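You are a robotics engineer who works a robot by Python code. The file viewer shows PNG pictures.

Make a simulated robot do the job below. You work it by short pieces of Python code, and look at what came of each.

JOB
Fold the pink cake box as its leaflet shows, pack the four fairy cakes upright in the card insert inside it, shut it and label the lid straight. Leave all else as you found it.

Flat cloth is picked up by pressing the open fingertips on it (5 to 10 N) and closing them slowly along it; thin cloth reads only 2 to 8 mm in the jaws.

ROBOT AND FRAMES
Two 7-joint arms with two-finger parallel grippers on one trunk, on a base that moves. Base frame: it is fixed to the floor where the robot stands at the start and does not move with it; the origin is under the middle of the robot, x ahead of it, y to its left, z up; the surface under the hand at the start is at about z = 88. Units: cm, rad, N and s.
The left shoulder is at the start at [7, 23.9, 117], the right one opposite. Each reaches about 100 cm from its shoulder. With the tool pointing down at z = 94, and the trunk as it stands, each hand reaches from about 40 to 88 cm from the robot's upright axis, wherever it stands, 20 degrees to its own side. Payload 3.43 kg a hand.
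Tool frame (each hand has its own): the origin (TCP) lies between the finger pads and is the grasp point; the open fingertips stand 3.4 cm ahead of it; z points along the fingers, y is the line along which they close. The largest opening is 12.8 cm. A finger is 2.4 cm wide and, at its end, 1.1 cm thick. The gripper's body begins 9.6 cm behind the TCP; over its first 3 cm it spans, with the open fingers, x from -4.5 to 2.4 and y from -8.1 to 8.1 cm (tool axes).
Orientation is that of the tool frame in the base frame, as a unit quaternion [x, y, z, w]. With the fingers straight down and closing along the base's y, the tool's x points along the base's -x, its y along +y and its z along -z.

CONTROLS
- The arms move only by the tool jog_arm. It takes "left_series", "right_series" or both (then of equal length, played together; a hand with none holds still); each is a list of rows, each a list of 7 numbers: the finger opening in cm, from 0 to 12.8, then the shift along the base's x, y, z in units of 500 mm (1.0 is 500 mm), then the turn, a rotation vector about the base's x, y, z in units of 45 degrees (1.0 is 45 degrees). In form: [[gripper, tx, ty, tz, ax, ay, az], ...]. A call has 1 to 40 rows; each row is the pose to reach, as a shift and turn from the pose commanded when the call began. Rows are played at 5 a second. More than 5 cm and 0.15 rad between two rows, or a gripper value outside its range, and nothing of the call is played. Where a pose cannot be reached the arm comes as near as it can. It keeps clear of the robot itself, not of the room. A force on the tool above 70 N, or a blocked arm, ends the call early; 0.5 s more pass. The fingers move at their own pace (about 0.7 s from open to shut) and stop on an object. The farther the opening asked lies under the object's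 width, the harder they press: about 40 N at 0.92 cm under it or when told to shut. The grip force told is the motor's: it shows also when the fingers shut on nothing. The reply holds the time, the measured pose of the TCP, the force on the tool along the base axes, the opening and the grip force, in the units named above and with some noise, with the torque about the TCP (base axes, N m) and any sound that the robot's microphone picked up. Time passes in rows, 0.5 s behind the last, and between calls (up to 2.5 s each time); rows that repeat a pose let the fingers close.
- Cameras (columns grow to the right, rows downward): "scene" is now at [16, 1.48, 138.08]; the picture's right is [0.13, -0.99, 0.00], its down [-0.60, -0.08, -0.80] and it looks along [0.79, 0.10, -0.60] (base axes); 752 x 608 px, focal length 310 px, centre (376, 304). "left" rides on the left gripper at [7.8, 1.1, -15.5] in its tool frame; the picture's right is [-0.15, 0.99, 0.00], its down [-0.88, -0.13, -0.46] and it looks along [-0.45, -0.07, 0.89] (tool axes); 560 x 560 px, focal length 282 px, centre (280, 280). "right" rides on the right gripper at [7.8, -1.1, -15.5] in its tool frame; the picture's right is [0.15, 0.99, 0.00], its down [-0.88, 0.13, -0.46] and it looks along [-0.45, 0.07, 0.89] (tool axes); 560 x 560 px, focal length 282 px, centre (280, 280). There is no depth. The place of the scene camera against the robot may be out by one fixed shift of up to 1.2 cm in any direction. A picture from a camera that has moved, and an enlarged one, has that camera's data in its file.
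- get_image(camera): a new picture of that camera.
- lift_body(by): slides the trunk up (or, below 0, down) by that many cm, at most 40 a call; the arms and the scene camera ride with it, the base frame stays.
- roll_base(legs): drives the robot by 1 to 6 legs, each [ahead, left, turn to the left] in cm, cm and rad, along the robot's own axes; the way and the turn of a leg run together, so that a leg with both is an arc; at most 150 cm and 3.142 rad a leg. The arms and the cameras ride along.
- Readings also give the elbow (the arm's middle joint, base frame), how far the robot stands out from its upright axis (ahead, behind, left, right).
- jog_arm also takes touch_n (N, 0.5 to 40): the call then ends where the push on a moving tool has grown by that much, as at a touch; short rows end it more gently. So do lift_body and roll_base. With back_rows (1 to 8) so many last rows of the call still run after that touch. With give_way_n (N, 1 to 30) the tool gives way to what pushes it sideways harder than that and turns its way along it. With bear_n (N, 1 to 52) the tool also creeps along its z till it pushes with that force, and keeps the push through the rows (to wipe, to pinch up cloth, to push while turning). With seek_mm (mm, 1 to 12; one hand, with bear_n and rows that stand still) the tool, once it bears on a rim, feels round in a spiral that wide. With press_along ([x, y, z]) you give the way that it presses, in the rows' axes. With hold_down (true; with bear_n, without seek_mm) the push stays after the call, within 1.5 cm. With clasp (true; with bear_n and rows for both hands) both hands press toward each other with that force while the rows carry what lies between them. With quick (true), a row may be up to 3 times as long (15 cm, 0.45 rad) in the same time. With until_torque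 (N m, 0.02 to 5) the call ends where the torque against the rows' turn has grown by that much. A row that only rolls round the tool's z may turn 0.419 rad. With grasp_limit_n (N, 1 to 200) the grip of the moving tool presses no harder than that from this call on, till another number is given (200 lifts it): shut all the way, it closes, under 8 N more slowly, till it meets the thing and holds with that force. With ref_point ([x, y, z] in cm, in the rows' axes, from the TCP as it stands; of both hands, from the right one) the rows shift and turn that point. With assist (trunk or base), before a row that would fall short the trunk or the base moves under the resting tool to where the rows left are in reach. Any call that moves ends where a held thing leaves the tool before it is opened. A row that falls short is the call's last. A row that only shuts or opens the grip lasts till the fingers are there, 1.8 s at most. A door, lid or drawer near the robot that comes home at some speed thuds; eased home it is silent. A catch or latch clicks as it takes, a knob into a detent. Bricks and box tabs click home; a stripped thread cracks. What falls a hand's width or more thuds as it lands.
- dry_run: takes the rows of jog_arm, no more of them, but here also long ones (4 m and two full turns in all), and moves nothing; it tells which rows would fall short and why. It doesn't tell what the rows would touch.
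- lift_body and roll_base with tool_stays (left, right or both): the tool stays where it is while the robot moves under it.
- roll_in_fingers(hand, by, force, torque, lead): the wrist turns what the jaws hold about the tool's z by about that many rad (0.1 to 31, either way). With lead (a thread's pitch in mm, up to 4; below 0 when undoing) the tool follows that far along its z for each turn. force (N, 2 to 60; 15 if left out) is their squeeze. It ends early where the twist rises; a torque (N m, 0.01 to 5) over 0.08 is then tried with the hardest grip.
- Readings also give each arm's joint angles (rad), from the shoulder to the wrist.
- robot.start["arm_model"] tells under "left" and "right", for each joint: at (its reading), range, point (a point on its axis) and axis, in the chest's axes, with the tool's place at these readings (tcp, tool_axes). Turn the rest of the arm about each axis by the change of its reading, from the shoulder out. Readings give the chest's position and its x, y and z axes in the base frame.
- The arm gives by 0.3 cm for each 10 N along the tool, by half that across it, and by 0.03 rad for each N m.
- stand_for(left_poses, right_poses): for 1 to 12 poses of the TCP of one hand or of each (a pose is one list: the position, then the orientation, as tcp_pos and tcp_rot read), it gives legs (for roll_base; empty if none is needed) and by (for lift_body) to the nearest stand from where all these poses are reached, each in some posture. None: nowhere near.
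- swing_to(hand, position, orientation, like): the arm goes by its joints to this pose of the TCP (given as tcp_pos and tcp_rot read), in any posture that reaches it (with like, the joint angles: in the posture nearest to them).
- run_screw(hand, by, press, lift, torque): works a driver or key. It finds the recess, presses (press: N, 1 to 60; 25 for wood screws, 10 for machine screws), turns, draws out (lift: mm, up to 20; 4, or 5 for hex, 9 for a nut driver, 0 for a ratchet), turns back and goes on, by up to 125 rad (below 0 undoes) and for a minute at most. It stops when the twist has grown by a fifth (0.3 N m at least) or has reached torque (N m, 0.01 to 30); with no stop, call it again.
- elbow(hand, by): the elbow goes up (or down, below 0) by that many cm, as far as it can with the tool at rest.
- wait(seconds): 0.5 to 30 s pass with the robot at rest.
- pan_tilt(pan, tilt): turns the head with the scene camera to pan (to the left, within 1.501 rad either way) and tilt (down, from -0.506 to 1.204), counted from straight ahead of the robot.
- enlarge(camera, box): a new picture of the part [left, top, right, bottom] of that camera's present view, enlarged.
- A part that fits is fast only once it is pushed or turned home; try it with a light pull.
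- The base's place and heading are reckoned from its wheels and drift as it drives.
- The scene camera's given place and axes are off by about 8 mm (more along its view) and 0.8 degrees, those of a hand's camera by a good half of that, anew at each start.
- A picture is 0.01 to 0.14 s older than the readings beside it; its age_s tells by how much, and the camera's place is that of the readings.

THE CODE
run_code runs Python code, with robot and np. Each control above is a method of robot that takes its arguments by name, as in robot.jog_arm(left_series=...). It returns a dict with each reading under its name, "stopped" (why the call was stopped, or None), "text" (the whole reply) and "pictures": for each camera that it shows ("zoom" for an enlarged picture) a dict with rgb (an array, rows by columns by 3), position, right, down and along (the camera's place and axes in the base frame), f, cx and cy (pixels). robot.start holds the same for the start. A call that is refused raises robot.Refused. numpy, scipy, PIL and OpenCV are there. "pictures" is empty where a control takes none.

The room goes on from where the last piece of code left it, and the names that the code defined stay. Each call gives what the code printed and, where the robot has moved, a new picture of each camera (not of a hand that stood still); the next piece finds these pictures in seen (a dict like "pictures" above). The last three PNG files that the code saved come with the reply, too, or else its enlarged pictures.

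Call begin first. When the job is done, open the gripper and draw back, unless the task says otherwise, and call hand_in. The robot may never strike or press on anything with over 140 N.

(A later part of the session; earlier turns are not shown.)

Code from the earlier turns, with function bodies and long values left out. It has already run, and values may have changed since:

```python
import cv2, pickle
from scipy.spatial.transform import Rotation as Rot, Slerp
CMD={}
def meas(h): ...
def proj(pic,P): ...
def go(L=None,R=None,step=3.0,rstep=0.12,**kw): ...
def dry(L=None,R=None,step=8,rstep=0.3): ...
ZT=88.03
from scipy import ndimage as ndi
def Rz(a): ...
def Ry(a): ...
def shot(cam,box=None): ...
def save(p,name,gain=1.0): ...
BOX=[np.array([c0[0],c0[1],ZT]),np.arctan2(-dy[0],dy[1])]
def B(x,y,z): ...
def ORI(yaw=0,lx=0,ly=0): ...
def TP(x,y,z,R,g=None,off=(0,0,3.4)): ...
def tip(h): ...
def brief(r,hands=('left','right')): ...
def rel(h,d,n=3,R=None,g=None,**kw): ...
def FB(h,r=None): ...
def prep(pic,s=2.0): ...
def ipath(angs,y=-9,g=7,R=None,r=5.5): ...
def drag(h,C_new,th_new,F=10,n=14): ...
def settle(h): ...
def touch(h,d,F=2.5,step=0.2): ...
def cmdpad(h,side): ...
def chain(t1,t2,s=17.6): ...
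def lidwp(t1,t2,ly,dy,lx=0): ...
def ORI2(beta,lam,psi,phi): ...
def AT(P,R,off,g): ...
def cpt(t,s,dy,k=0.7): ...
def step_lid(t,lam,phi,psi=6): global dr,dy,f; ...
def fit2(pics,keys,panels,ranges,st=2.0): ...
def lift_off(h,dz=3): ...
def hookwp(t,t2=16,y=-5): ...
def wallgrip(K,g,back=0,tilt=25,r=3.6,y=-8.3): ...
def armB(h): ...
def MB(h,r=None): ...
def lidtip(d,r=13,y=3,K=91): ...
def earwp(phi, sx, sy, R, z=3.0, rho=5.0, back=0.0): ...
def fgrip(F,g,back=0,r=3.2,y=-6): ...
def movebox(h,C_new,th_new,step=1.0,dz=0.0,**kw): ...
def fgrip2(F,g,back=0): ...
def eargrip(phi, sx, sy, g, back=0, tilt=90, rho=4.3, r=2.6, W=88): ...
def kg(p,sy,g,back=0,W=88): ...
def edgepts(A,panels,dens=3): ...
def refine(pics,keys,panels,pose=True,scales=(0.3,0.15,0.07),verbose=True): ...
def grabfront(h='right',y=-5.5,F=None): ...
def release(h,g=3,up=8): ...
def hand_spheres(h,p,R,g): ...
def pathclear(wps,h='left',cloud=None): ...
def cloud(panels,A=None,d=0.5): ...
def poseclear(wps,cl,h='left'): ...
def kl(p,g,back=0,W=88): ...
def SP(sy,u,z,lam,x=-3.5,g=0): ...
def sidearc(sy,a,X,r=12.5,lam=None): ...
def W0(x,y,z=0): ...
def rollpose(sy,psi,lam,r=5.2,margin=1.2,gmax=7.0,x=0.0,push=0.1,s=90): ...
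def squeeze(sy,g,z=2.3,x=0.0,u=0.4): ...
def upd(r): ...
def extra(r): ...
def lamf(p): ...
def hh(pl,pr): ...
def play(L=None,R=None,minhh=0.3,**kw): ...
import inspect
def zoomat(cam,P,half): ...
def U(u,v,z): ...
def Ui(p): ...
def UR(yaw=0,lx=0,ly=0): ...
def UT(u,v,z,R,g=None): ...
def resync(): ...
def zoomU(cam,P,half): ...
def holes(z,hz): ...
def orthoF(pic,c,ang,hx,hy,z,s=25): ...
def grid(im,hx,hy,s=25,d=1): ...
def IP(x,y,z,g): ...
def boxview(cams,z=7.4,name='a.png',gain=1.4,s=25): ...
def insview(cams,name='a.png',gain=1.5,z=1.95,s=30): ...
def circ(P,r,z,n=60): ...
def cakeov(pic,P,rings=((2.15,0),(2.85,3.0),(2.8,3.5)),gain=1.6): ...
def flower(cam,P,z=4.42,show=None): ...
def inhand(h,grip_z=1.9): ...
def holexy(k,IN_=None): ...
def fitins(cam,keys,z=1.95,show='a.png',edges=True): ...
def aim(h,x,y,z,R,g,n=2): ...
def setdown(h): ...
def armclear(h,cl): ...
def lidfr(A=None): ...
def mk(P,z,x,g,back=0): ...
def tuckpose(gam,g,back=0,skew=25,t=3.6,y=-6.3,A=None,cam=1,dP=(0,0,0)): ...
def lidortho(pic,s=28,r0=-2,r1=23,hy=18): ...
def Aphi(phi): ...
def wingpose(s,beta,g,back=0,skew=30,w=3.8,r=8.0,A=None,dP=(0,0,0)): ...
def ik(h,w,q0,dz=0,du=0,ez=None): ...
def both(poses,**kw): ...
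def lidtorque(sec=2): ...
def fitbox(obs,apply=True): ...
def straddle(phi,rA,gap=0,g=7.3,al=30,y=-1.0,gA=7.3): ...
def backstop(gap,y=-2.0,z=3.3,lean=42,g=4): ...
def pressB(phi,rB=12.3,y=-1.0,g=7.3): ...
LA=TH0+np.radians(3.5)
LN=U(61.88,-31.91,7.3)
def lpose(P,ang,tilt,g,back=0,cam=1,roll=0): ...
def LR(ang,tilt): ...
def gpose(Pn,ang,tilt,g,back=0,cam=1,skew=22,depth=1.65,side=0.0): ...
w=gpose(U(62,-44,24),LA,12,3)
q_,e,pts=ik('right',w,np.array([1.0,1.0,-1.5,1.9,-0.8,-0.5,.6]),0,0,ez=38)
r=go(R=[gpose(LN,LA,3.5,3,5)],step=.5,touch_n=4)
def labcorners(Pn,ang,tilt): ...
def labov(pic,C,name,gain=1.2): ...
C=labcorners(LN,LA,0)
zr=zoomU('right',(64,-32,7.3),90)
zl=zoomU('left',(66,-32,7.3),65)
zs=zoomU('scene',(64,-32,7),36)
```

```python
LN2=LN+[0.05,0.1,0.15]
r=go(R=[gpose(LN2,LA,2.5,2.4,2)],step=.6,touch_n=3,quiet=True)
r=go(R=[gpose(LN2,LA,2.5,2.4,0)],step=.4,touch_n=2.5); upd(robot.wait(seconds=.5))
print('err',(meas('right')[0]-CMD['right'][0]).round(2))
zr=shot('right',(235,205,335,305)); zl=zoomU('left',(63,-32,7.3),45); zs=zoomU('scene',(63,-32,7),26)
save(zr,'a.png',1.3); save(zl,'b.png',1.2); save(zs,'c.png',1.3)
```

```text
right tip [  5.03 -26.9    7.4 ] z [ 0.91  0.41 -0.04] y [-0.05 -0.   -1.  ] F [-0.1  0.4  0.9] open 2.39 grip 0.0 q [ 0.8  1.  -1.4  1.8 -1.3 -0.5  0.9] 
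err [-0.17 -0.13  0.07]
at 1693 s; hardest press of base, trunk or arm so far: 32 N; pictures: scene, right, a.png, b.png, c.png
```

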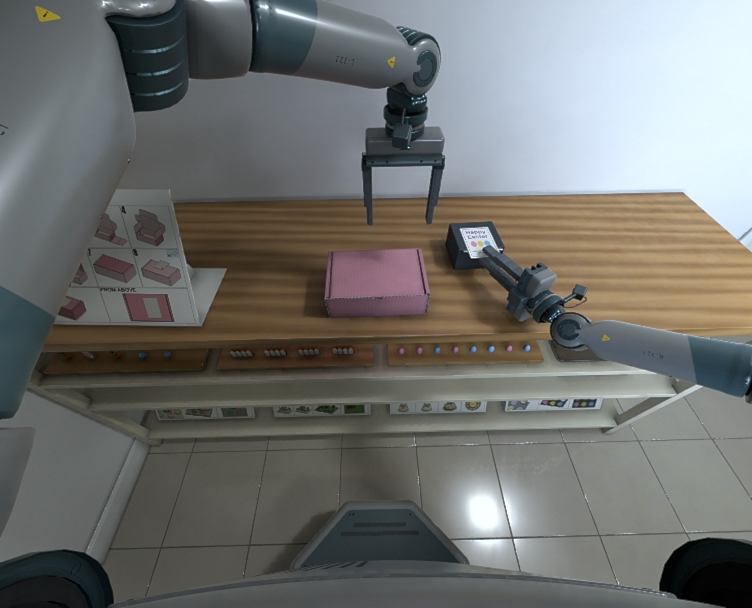

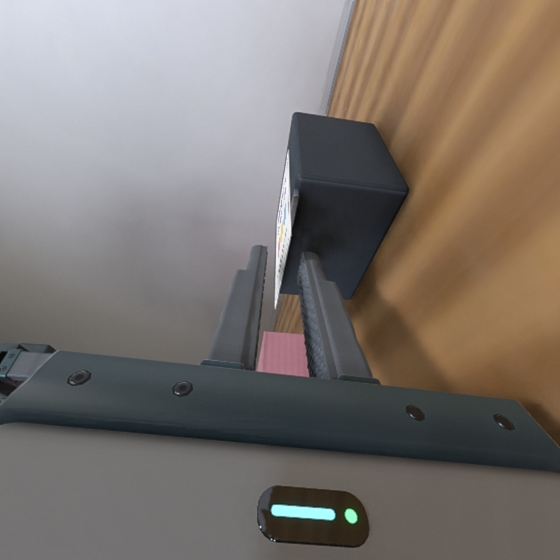

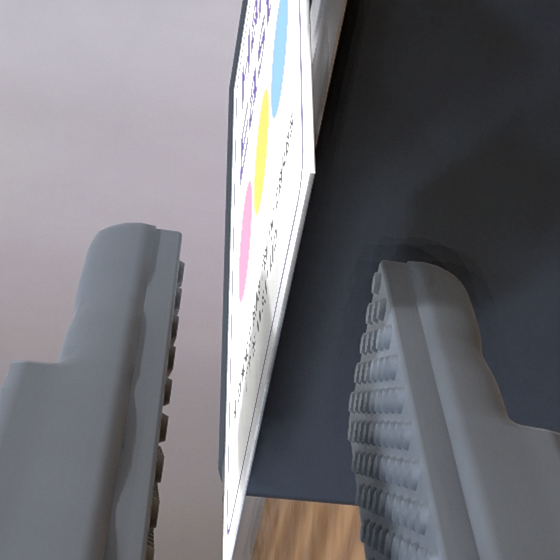

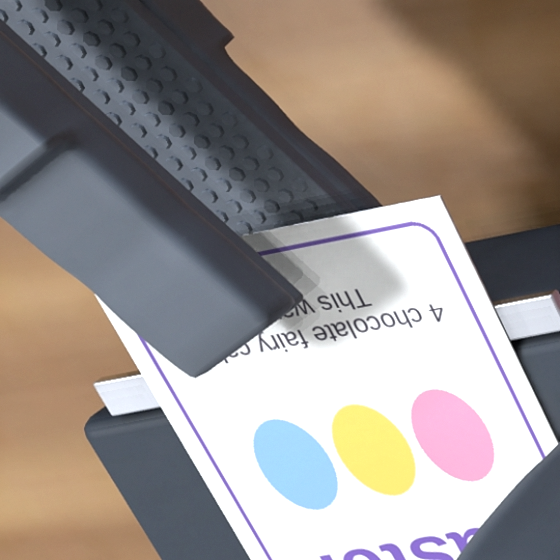

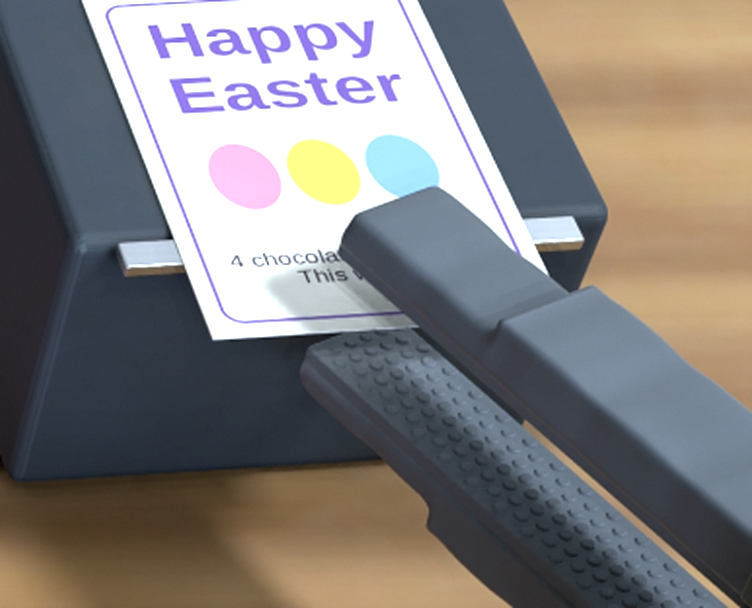

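```python
LN2=LN2+[0.15,0.1,-0.03]
r=go(R=[gpose(LN2,LA,2.5,g) for g in (2.0,1.6,1.2,0.8,0.5)]+[gpose(LN2,LA,2.5,0)]*7,grasp_limit_n=15)
ims=[shot('right',(215,125,395,305))['rgb']]
for dz,t in ((0.4,3.5),(0.9,5),(1.6,7)):
    r=go(R=[gpose(LN2+[0,0,dz],LA,t,0)]*3,step=.25,touch_n=7,quiet=True); print(dz,tip('right'),FB('right'),MB('right'),r['right_opening'])
    if r['stopped']: break
ims.append(shot('right',(215,125,395,305))['rgb']); save(np.concatenate(ims,1),'a.png',1.3)
save(zoomU('scene',(66,-32,7),36),'c.png',1.3)
```

```text
right tip [  5.35 -26.76   7.53] z [ 0.91  0.41 -0.04] y [-0.04 -0.   -1.  ] F [0.1 0.2 1.6] open 0.07 grip 4.9 q [ 0.8  1.  -1.4  1.8 -1.3 -0.5  0.9] 
0.4 [  5.24 -26.74   7.75] [-0.3 -0.7  0.5] [ 0.03 -0.06 -0.03] 0.05
0.9 [  5.2  -26.74   8.33] [-0.1  0.2 -0.4] [0.03 0.01 0.04] 0.02
1.6 [  5.2  -26.63   8.99] [ 0.3 -0.  -0.5] [ 0.    0.01 -0.01] 0.02
at 1699 s; hardest press of base, trunk or arm so far: 32 N; pictures: scene, right, a.png, c.png
```

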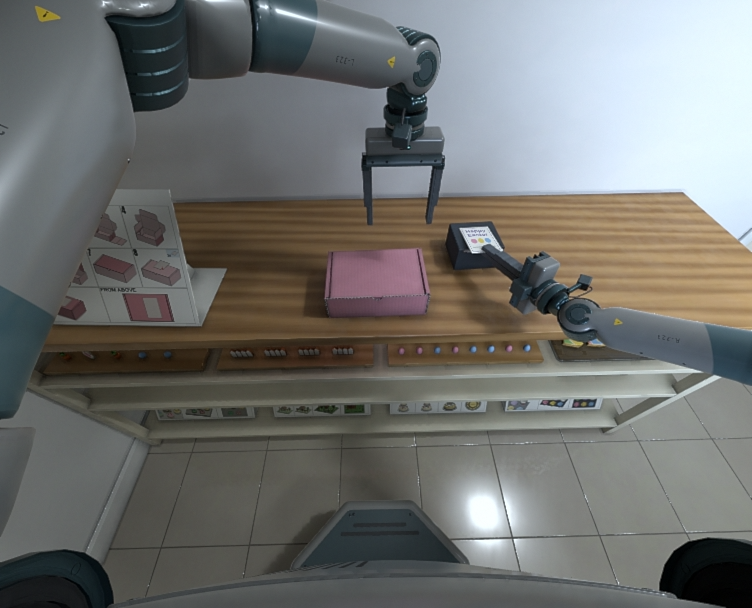

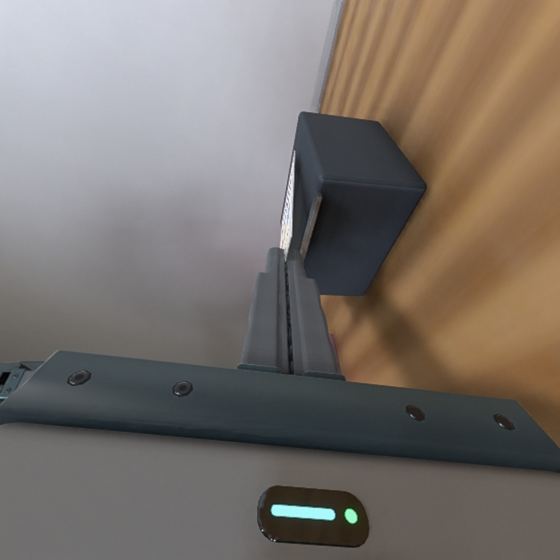

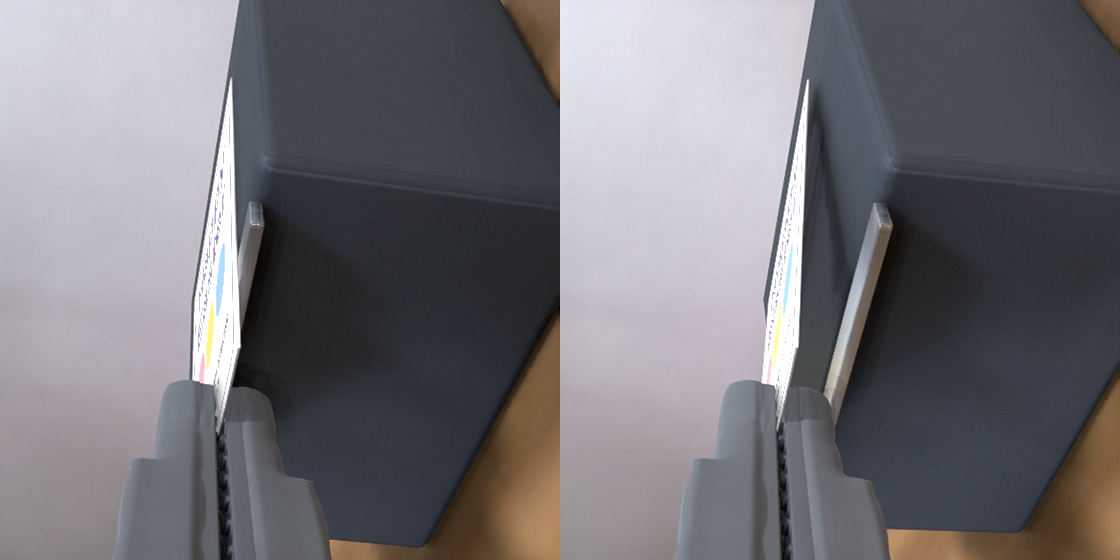

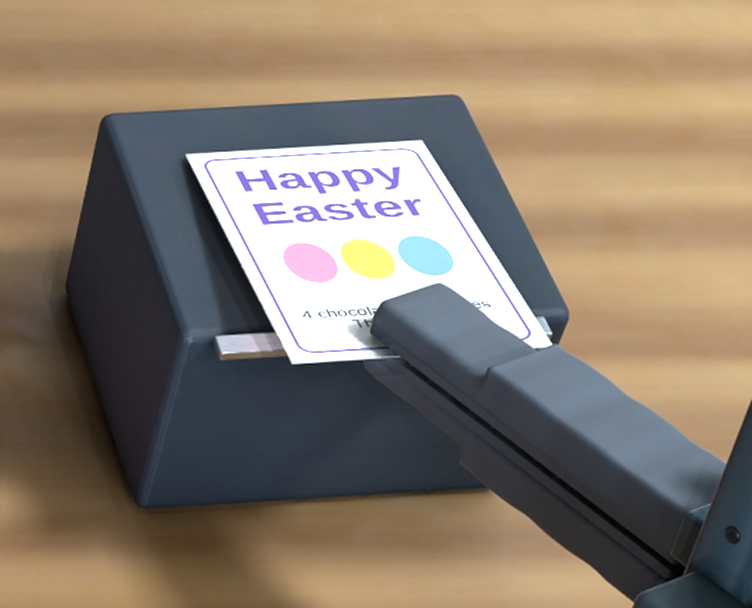

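```python
r=go(R=[gpose(LN2+[0,0,3.5],LA,8,0),gpose(LN2+Rz(LA).apply([-3,0,6]),LA,9,0)],step=1,touch_n=7)
r=go(L=[TP(7.5,-1,13,ORI(0),12)],minhh=2); upd(robot.wait(seconds=.5))
zl=zoomat('left',(0,0,7.3),190); save(zl,'b.png',1.4)
boxview([shot('left')],z=7.45,s=40)
```

```text
right tip [  2.22 -26.88  13.3 ] z [ 0.9   0.4  -0.14] y [-0.15 -0.   -0.99] F [-0.5  0.1  0.3] open 0.02 grip 2.6 q [ 0.9  1.2 -1.5  2.  -0.8 -0.5  0.5] 
left tip [ 7.43 -0.9  13.04] z [ 0.  0. -1.] y [0. 1. 0.] F [-0.9 -0.3 -0.6] open 12.05 grip 0.1 q [ 1.8  0.  -2.1  1.  -1.1  1.3 -2.3] leaf [36.6, 35.7, 41.9]
at 1705 s; hardest press of base, trunk or arm so far: 32 N; pictures: scene, right, left, b.png, a.png
```

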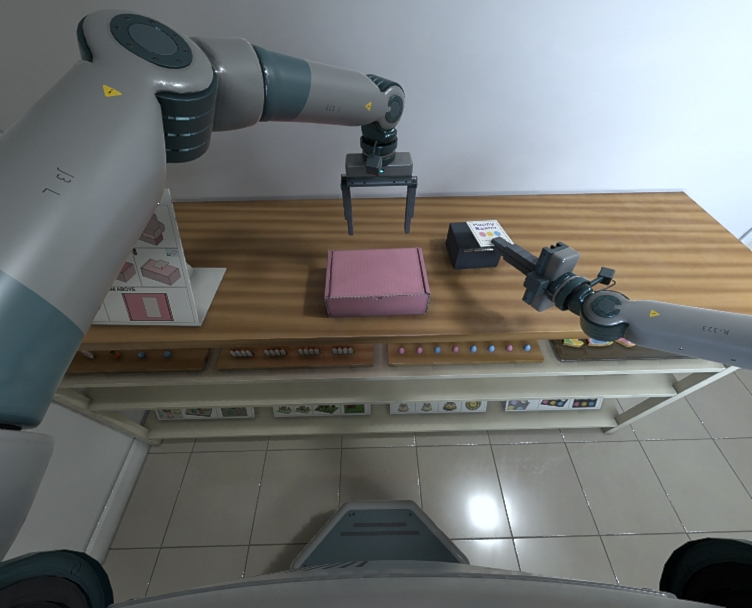

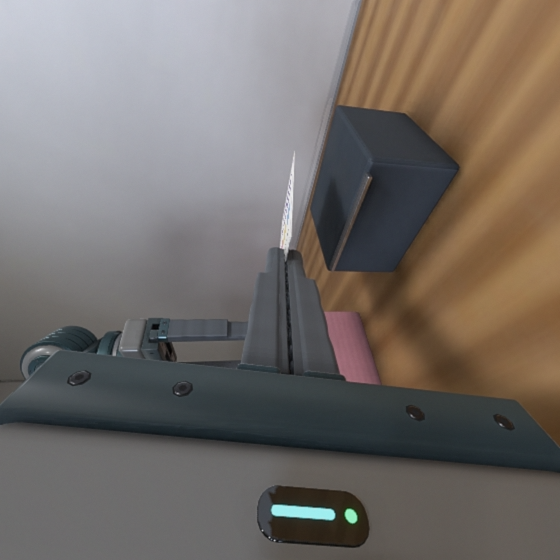

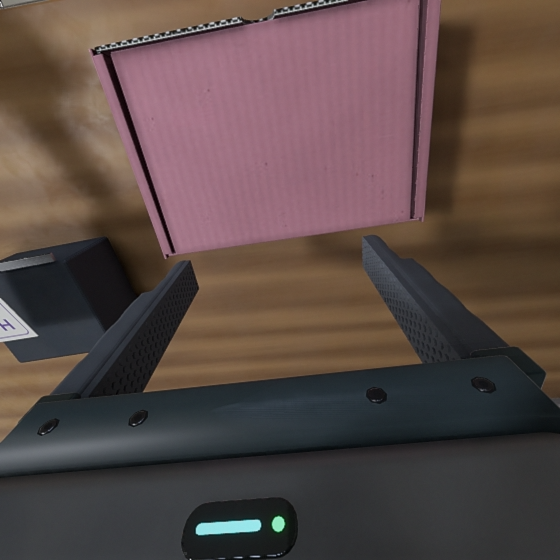

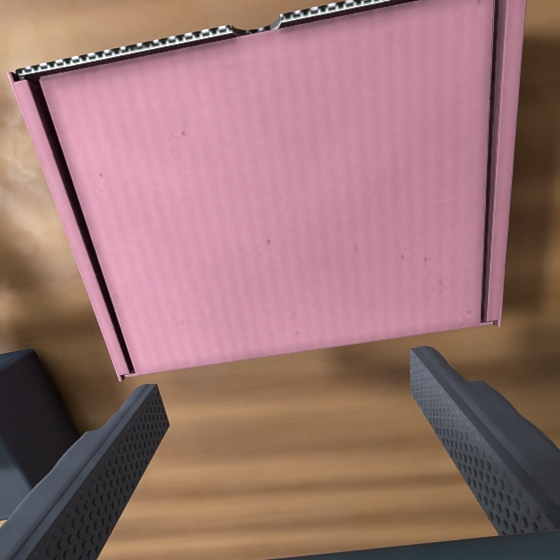

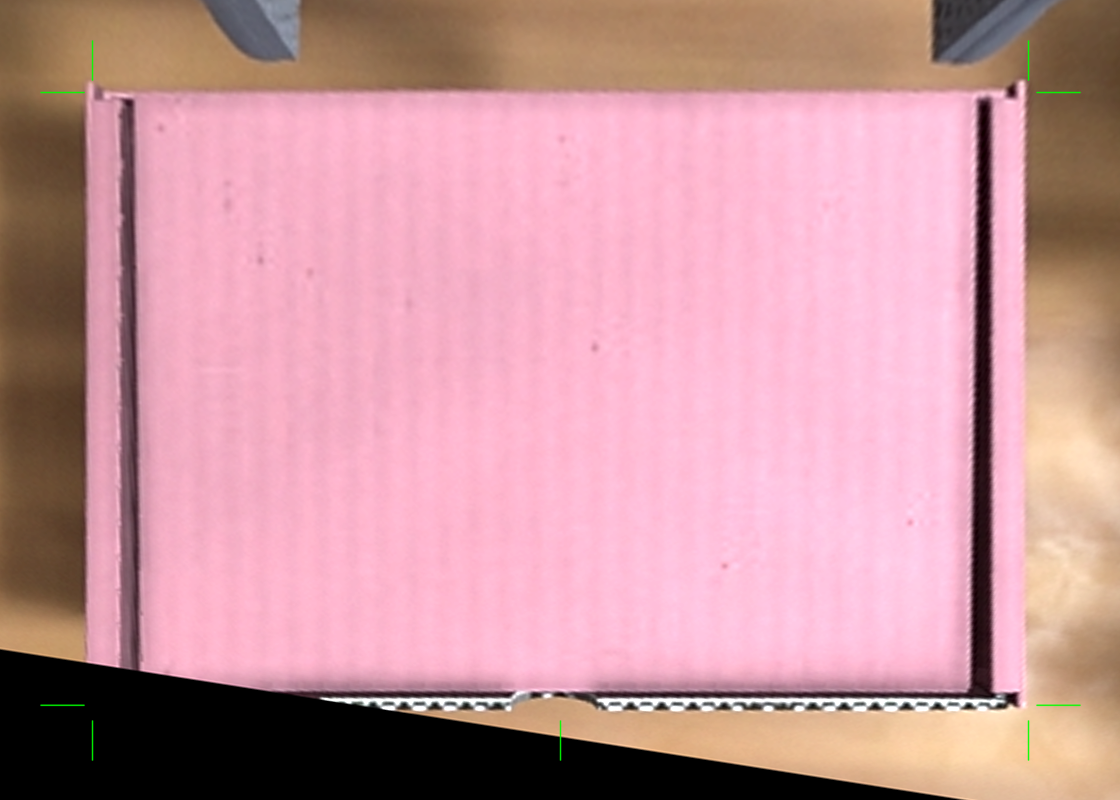

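```python
BOX[0]=B(0.05,0.1,0); BOX[1]+=np.radians(0.05)
TILT=10.5; LADJ=np.zeros(3); AADJ=[0.0]
def place(h,g=0,back=0,lift=0):
    ang=BOX[1]+AADJ[0]; far=B(5.71+LADJ[0],-2.02+LADJ[1],7.35+h+LADJ[2])
    Pn=far-LR(ang,TILT).apply([11.42,0,0])+LR(ang,TILT).apply([0,0,lift]); return gpose(Pn,ang,TILT,g,back)
go(L=[TP(6.5,-1.5,15,ORI(0),12.5)],quiet=True)
print(hh((*meas('left'),12.5),place(1.5)),hh(TP(5.9,-2,7.5,ORI(0),4),place(0)))
r=go(R=[place(4.5)],step=2,rstep=.06,minhh=1)
r=go(R=[place(1.5)],step=.6,touch_n=4); upd(robot.wait(seconds=1))
zl=zoomat('left',(0,-2,8),130); zs=zoomat('scene',(0,-2,8),45); zr=shot('right',(215,125,395,305))
ang=BOX[1]; C=labcorners(B(5.71,-2.02,8.85)-LR(ang,TILT).apply([11.42,0,0]),ang,TILT)
labov(zl,C,'a.png'); labov(zs,C,'b.png'); labov(zr,C,'c.png')
```

```text
10.68074665754253 8.18224031566394
right tip [-4.06 -2.06 13.79] z [ 0.91  0.37 -0.17] y [-0.18  0.   -0.98] F [ 0.3  0.2 -0.5] open 0.02 grip 4.2 q [ 1.   0.6 -1.7  2.3 -0.5 -1.2  0. ] 
right tip [-3.93 -2.1  10.77] z [ 0.91  0.37 -0.17] y [-0.18  0.   -0.98] F [-0.7 -0.   0.9] open 0.02 grip 3.2 q [ 0.9  0.6 -1.7  2.2 -0.5 -1.2  0.1]
at 1712 s; hardest press of base, trunk or arm so far: 32 N; pictures: scene, right, left, a.png, b.png, c.png
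```

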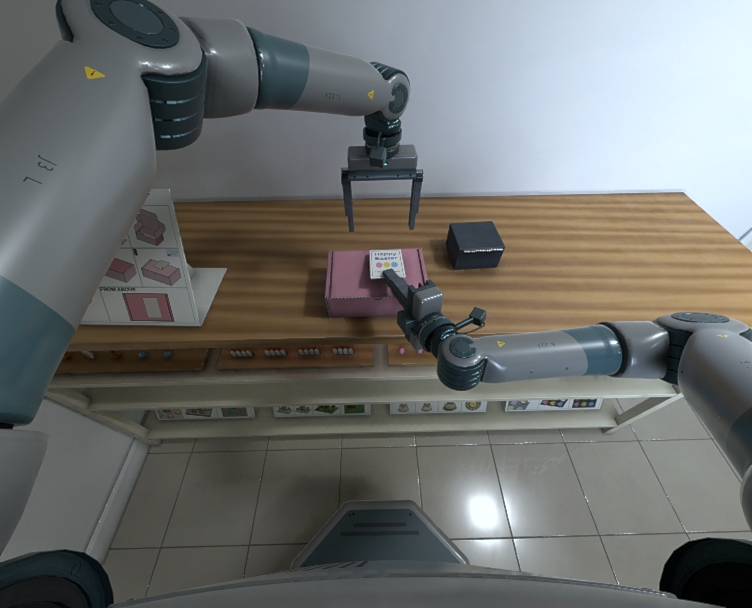

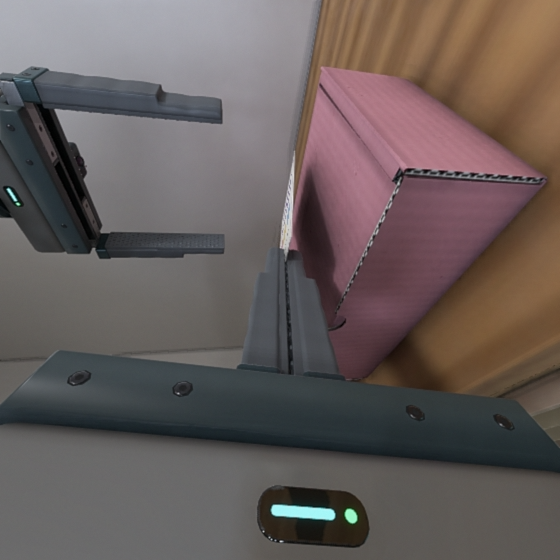

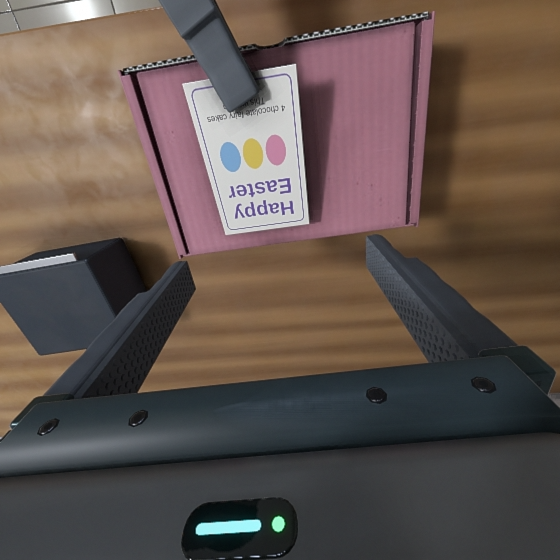

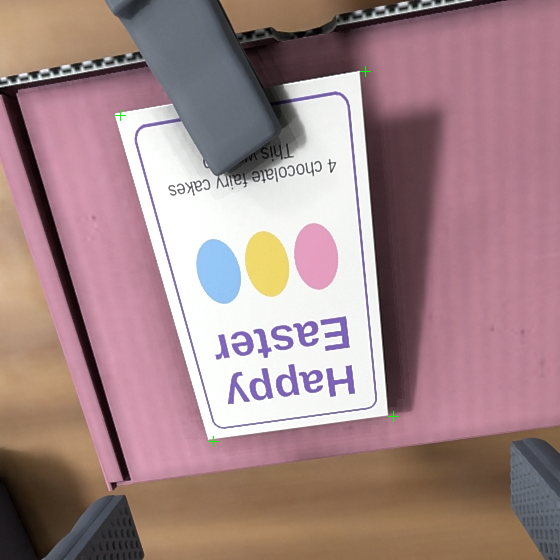

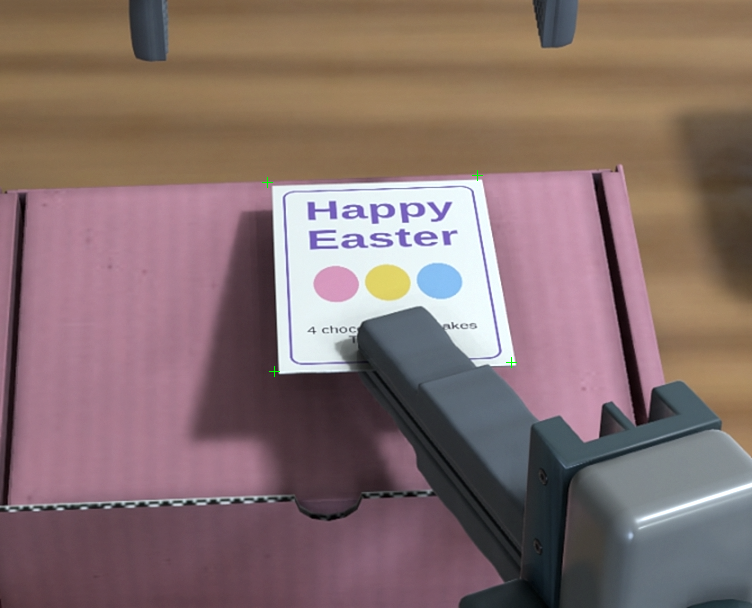

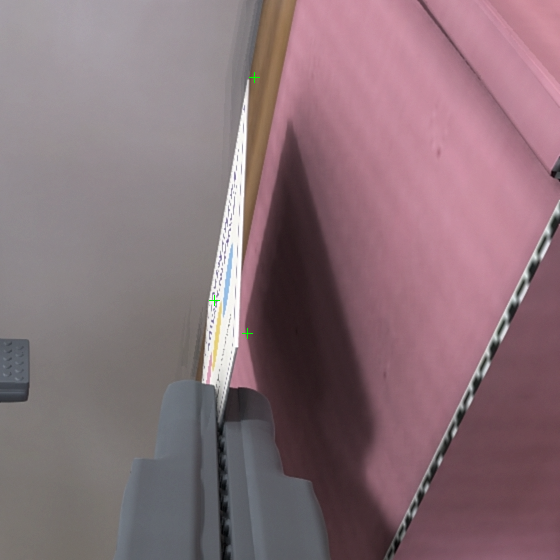

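```python
def edgefit(pic,P0,P1,nrm,sign,ch=1,rng=0.6,n=40):
    # subpixel edge along P0-P1 (box frame), searching along nrm; sign: +1 brighter toward nrm
    g=ndi.gaussian_filter(pic['rgb'][...,ch].astype(np.float32),0.8); ts=np.linspace(0,1,n); ds=np.arange(-rng,rng,0.01); out=[]
    for t in ts:
        P=np.array(P0)*(1-t)+np.array(P1)*t; X=BOX[0]+Rz(BOX[1]).apply(P+ds[:,None]*np.array(nrm)); uv=proj(pic,X)-.5
        v=ndi.map_coordinates(g,[uv[:,1],uv[:,0]],order=1); d=sign*ndi.gaussian_filter1d(v,4,order=1); out.append(ds[np.argmax(d)])
    out=np.array(out); k=np.ones(n,bool)
    for i in range(3):
        c=np.polyfit(ts[k]-.5,out[k],1); e=out-np.polyval(c,ts-.5); k=np.abs(e)<max(0.03,2*np.median(np.abs(e)))
    L=np.linalg.norm(np.array(P1)-P0); return c[1],np.degrees(np.arctan2(c[0],L))
def measure(zfar,znear,cam='left'):
    p=zoomat(cam,(0,0,7.4),175 if cam=='left' else 60)
    zz=lambda x:zfar+(5.7-x)/11.3*(znear-zfar)
    l=edgefit(p,(-4.5,1.79,zz(-4.5)),(5,1.79,zz(5)),(0,1,0),-1); r_=edgefit(p,(-4.5,-5.83,zz(-4.5)),(5,-5.83,zz(5)),(0,1,0),1)
    f=edgefit(p,(5.71,-5.3,zfar),(5.71,1.3,zfar),(1,0,0),-1)
    bl=edgefit(p,(-6.5,10.55,7.3),(6.5,10.55,7.35),(0,1,0),-1,ch=0,rng=.4); br=edgefit(p,(-6.5,-10.55,7.3),(6.5,-10.55,7.35),(0,1,0),1,ch=0,rng=.4)
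    bk=edgefit(p,(7.7,-10,7.35),(7.7,10,7.35),(1,0,0),-1,ch=2,rng=.4)
    print('label L',np.round(l,2),'R',np.round(r_,2),'far',np.round(f,2),'| lid L',np.round(bl,2),'R',np.round(br,2),'back',np.round(bk,2))
    dy=(l[0]+r_[0])/2-(bl[0]+br[0])/2; dx=f[0]-bk[0]-0.04; da=(l[1]+r_[1])/2-(bl[1]+br[1])/2
    print('dx %.2f dy %.2f angle %.2f (by far edge %.2f)'%(dx,dy,da,-f[1]+bk[1])); return dx,dy,da,p
dx,dy,da,_=measure(8.9,10.98)
LADJ+=[-dx,-dy,0]; AADJ[0]-=np.radians(da)
r=go(R=[place(0.7)]*2,step=.4,touch_n=3); upd(robot.wait(seconds=1))
dx,dy,da,p=measure(8.1,10.18); save(p,'a.png',1.3); save(shot('right',(215,125,395,305)),'c.png',1.3)
```

```text
label L [-0.2  -0.24] R [-0.17 -0.15] far [-0.1   0.21] | lid L [-0.02  0.49] R [ 0.22 -0.49] back [-0.14  0.01]
dx -0.01 dy -0.29 angle -0.20 (by far edge -0.20)
right tip [-4.04 -1.88  9.78] z [ 0.91  0.37 -0.17] y [-0.18  0.   -0.98] F [-0.9  0.2  0.7] open 0.02 grip 3.2 q [ 0.9  0.6 -1.7  2.2 -0.6 -1.2  0.1] 
label L [-0.01 -0.24] R [ 0.04 -0.17] far [-0.13  0.21] | lid L [-0.02  0.49] R [ 0.22 -0.49] back [-0.14  0.02]
dx -0.03 dy -0.09 angle -0.20 (by far edge -0.20)
at 1715 s; hardest press of base, trunk or arm so far: 32 N; pictures: scene, right, a.png, c.png
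```

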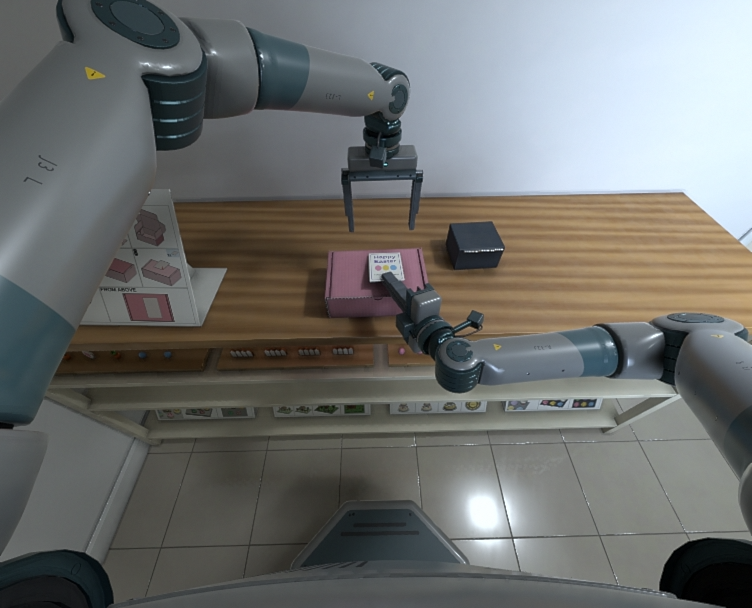

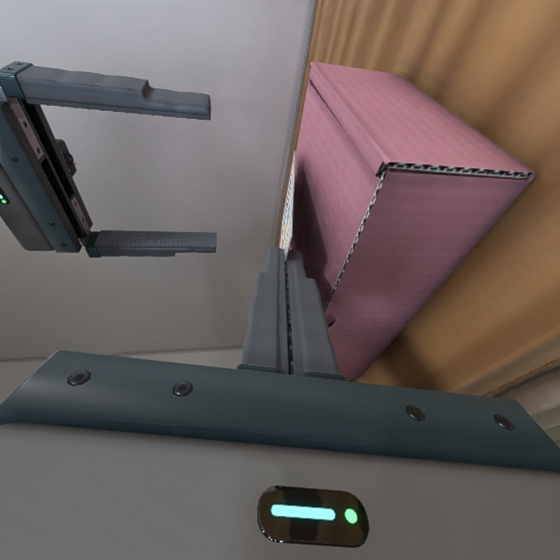

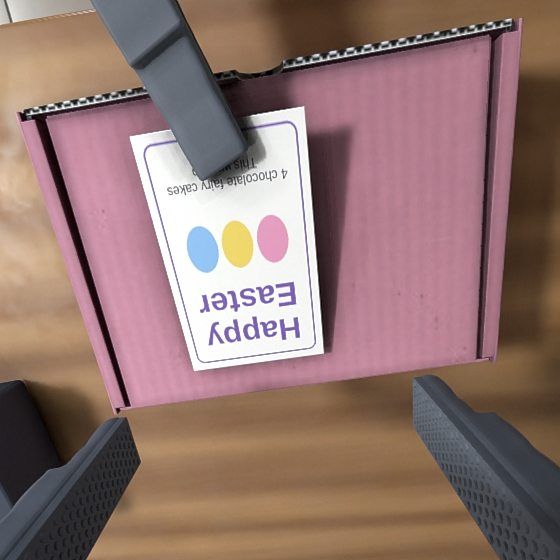

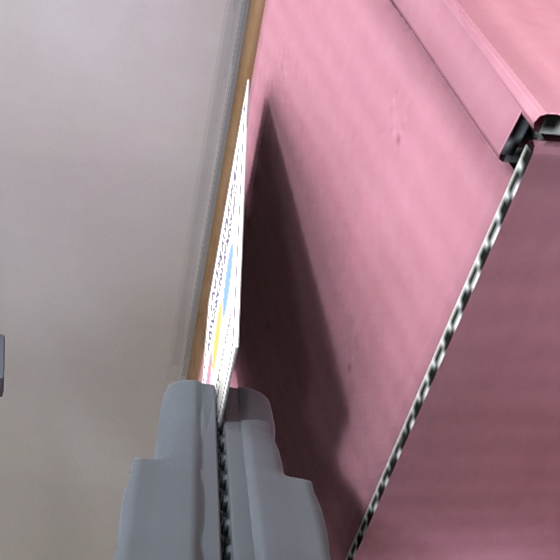

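```python
LADJ+=[0.02,0.07,0]; AADJ[0]+=np.radians(0.2); ims=[]
for h_ in (0.4,0.2,0.05):
    r=go(R=[place(h_)]*3,step=.15,touch_n=2,quiet=True); r2=upd(robot.wait(seconds=.5)); print(h_,tip('right'),FB('right'),MB('right'))
    ims.append(shot('right',(270,130,330,190))['rgb'])
    if r['stopped']: break
save(np.concatenate(ims,1),'c.png',1.3)
dx,dy,da,p=measure(7.4+h_,9.48+h_); save(zoomat('left',(5.7,-2,7.4),60),'a.png',1.3)
```

```text
0.4 [-3.99 -1.73  9.58] [-0.3  0.3  1.1] [ 0.02 -0.   -0.02]
0.2 [-3.98 -1.8   9.4 ] [-0.5 -0.5 -0.1] [ 0.01  0.02 -0.03]
0.05 [-4.06 -1.88  9.38] [-0.1 -0.5 -0.4] [ 0.06 -0.09 -0.02]
label L [0.09 0.02] R [0.11 0.08] far [-0.08 -0.13] | lid L [-0.02  0.49] R [ 0.22 -0.5 ] back [-0.14  0.02]
dx 0.03 dy 0.00 angle 0.06 (by far edge 0.15)
at 1719 s; hardest press of base, trunk or arm so far: 32 N; pictures: scene, right, c.png, a.png
```

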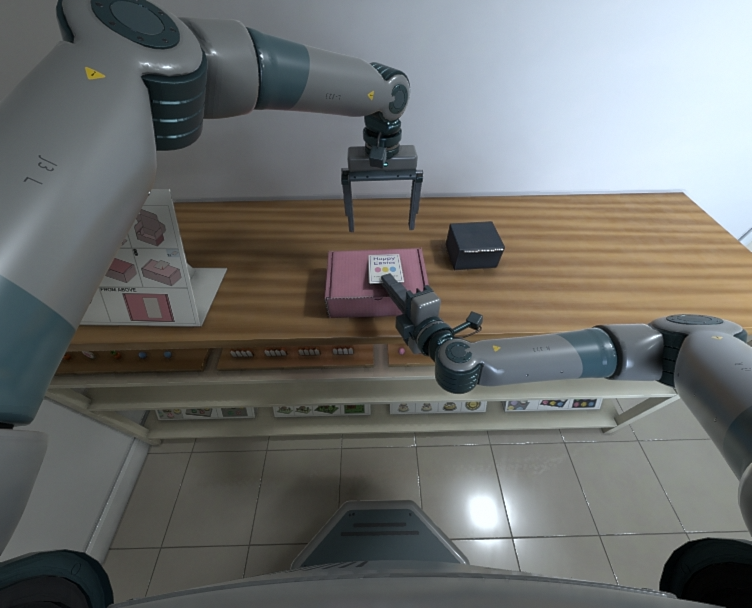

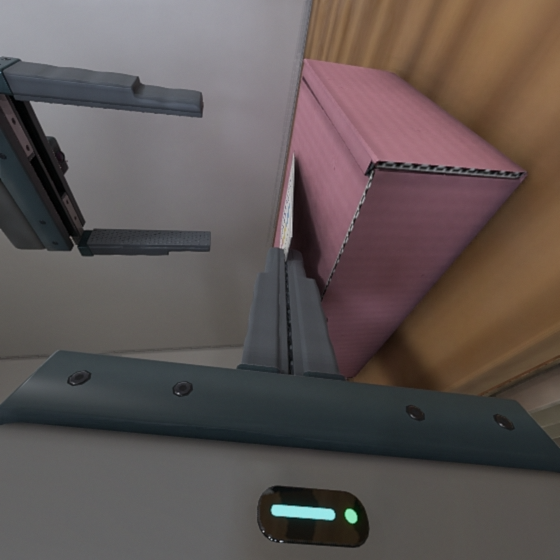

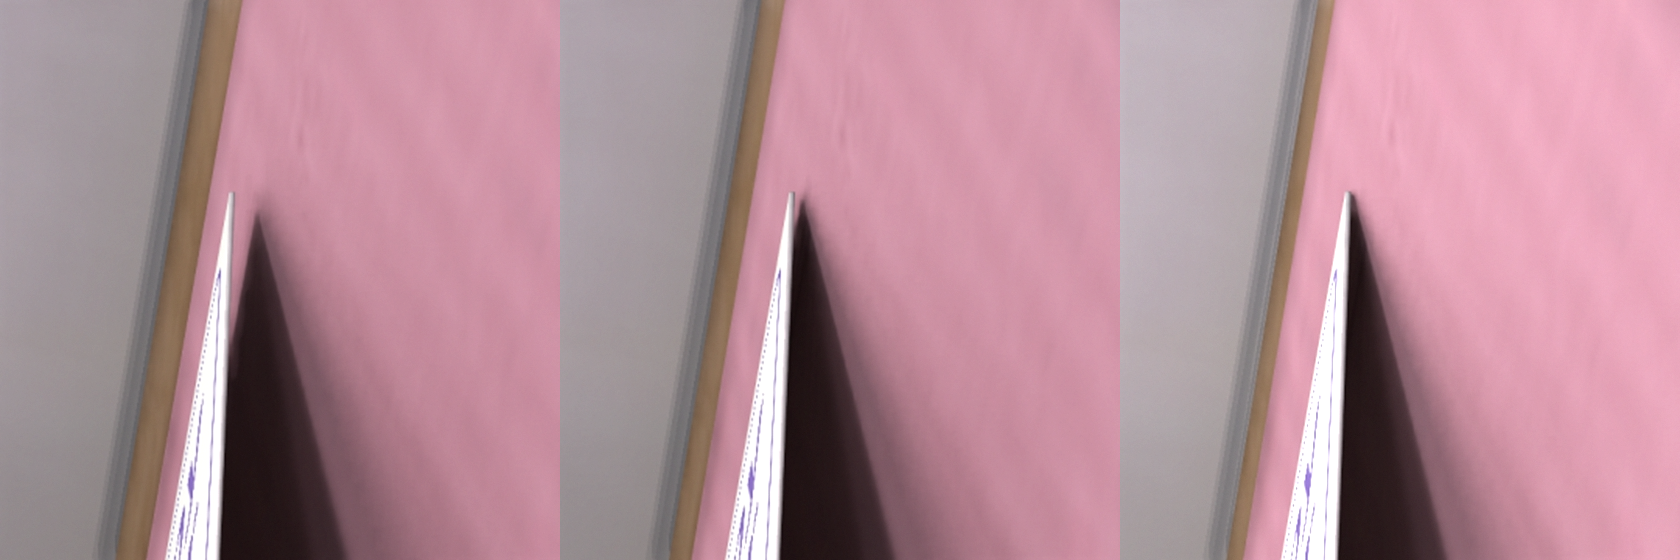

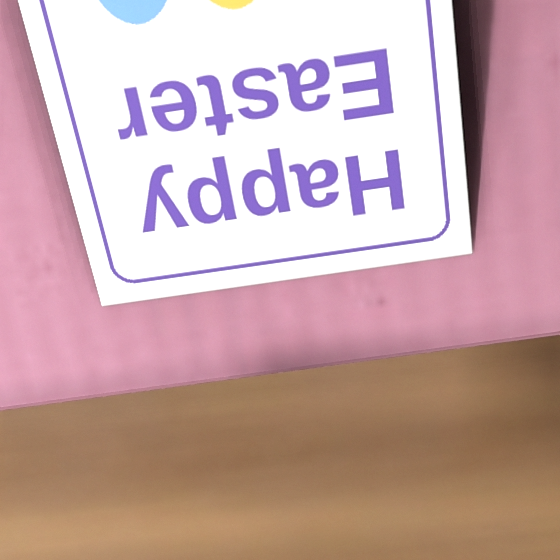

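```python
r=go(L=[TP(5.9,-1.95,11,ORI(0),3.5),TP(5.9,-1.95,8.6,ORI(0),3.5)],step=1.2,touch_n=3,minhh=1); upd(robot.wait(seconds=.5)); print(tip('left'))
r=touch('left',[0,0,-1.4],F=2.5,step=.15); brief(r)
rel('left',[0,0,-0.25],n=3); r=upd(robot.wait(seconds=1)); print(extra(r),tip('left'),FB('left'),FB('right'),MB('right'))
save(shot('right',(215,125,395,305)),'c.png',1.3)
```

```text
left tip [ 5.79 -1.75  8.63] z [-0. -0. -1.] y [-0.  1. -0.] F [1.3 0.  0.1] open 4.47 grip 0.1 q [ 1.7  0.  -2.1  1.1 -1.1  1.2 -2.2] leaf [35.1, 34.4, 42.6]
[ 5.82 -1.74  8.63]
  | stopped in row 10 (left hand): touch
left tip [ 5.9  -1.72  7.76] z [-0.01 -0.   -1.  ] y [-0.  1. -0.] F [-0.6  0.3  1. ] open 3.53 grip 0.2 q [ 1.7  0.  -2.1  1.  -1.1  1.2 -2.2] leaf [34.8, 34.1, 42.7]
right tip [-4.07 -1.87  9.36] z [ 0.91  0.38 -0.17] y [-0.19 -0.   -0.98] F [ 0.9  0.1 -0.8] open 0.02 grip 2.8 q [ 0.9  0.6 -1.7  2.2 -0.6 -1.2  0.1] 
[] [ 5.92 -1.72  7.74] [-1.7  0.2  3.7] [ 0.6 -0.3  0.4] [-0.01  0.   -0.02]
at 1727 s; hardest press of base, trunk or arm so far: 32 N; pictures: scene, left, c.png
```

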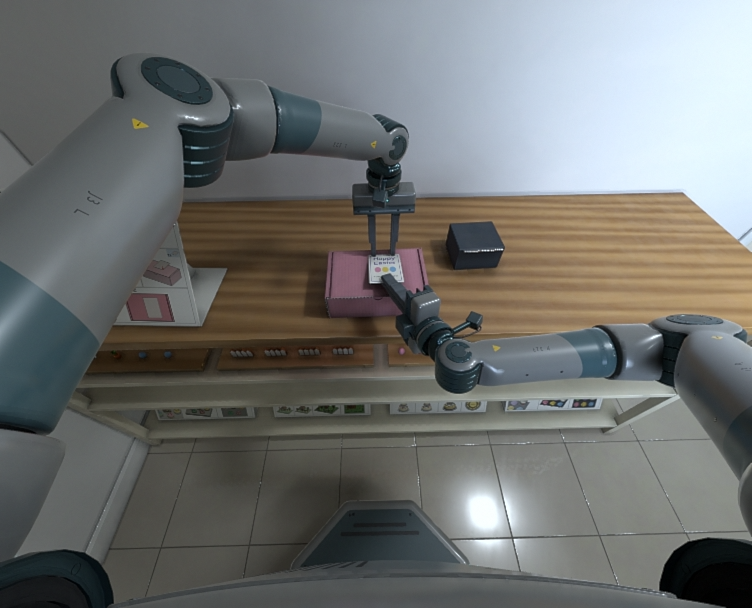

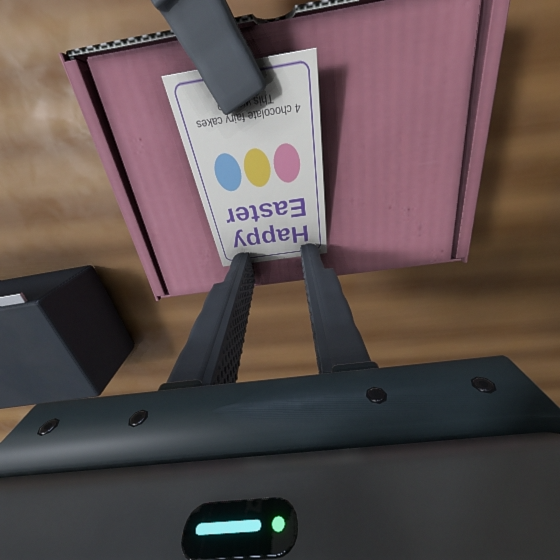

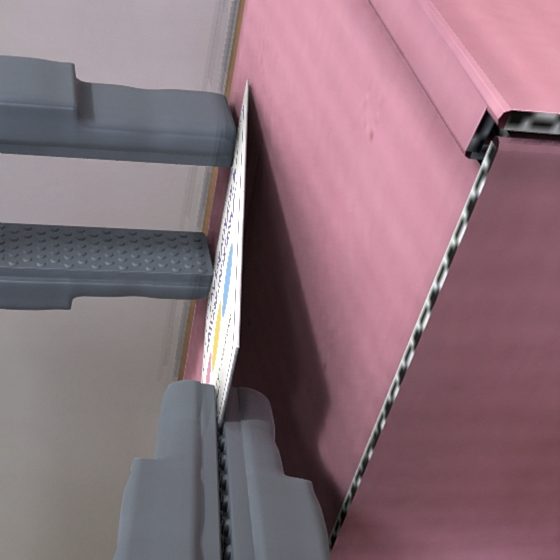

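```python
rel('left',[0.03,0,-0.15],n=3); print(FB('left'))
r=go(R=[place(0.05,0.0,0,0.1),place(0.05,0.7,0,0.33),place(0.05,0.7,0,0.33),place(0.05,0.7,0,0.33),place(0.05,0.7,0,0.33)]); print(FB('left'))
p0,R0_,g0=CMD['right']; ax=LR(BOX[1],TILT).apply([-1,0,0]); ims=[]
for d in (1.0,2.0,3.2):
    r=go(R=[(p0+ax*d,R0_,0.7)]*2,step=.3,touch_n=4,quiet=True); print(d,tip('right'),FB('right'),FB('left'))
    ims.append(zoomat('left',(0,-2,7.5),140)['rgb'])
    if r['stopped']: break
save(np.concatenate(ims,1),'a.png',1.2); save(shot('right',(215,125,395,305)),'c.png',1.3)
```

```text
[-2.2  0.5  7.8]
right tip [-3.98 -1.83  9.65] z [ 0.91  0.37 -0.17] y [-0.18 -0.   -0.98] F [-1.1  0.7 -0.9] open 0.64 grip 0.2 q [ 0.9  0.6 -1.7  2.2 -0.6 -1.2  0.1] 
[-1.2 -0.4  8.4]
1.0 [-4.84 -1.8   9.8 ] [ 0.8 -0.9 -0.7] [-0.9 -0.5  8.2]
2.0 [-5.75 -1.8  10.15] [ 0.2  0.7 -1. ] [0.2 0.1 7.3]
3.2 [-7.04 -1.82 10.25] [-0.  -0.3  0. ] [-0.6 -0.   7. ]
at 1733 s; hardest press of base, trunk or arm so far: 32 N; pictures: scene, right, a.png, c.png
```

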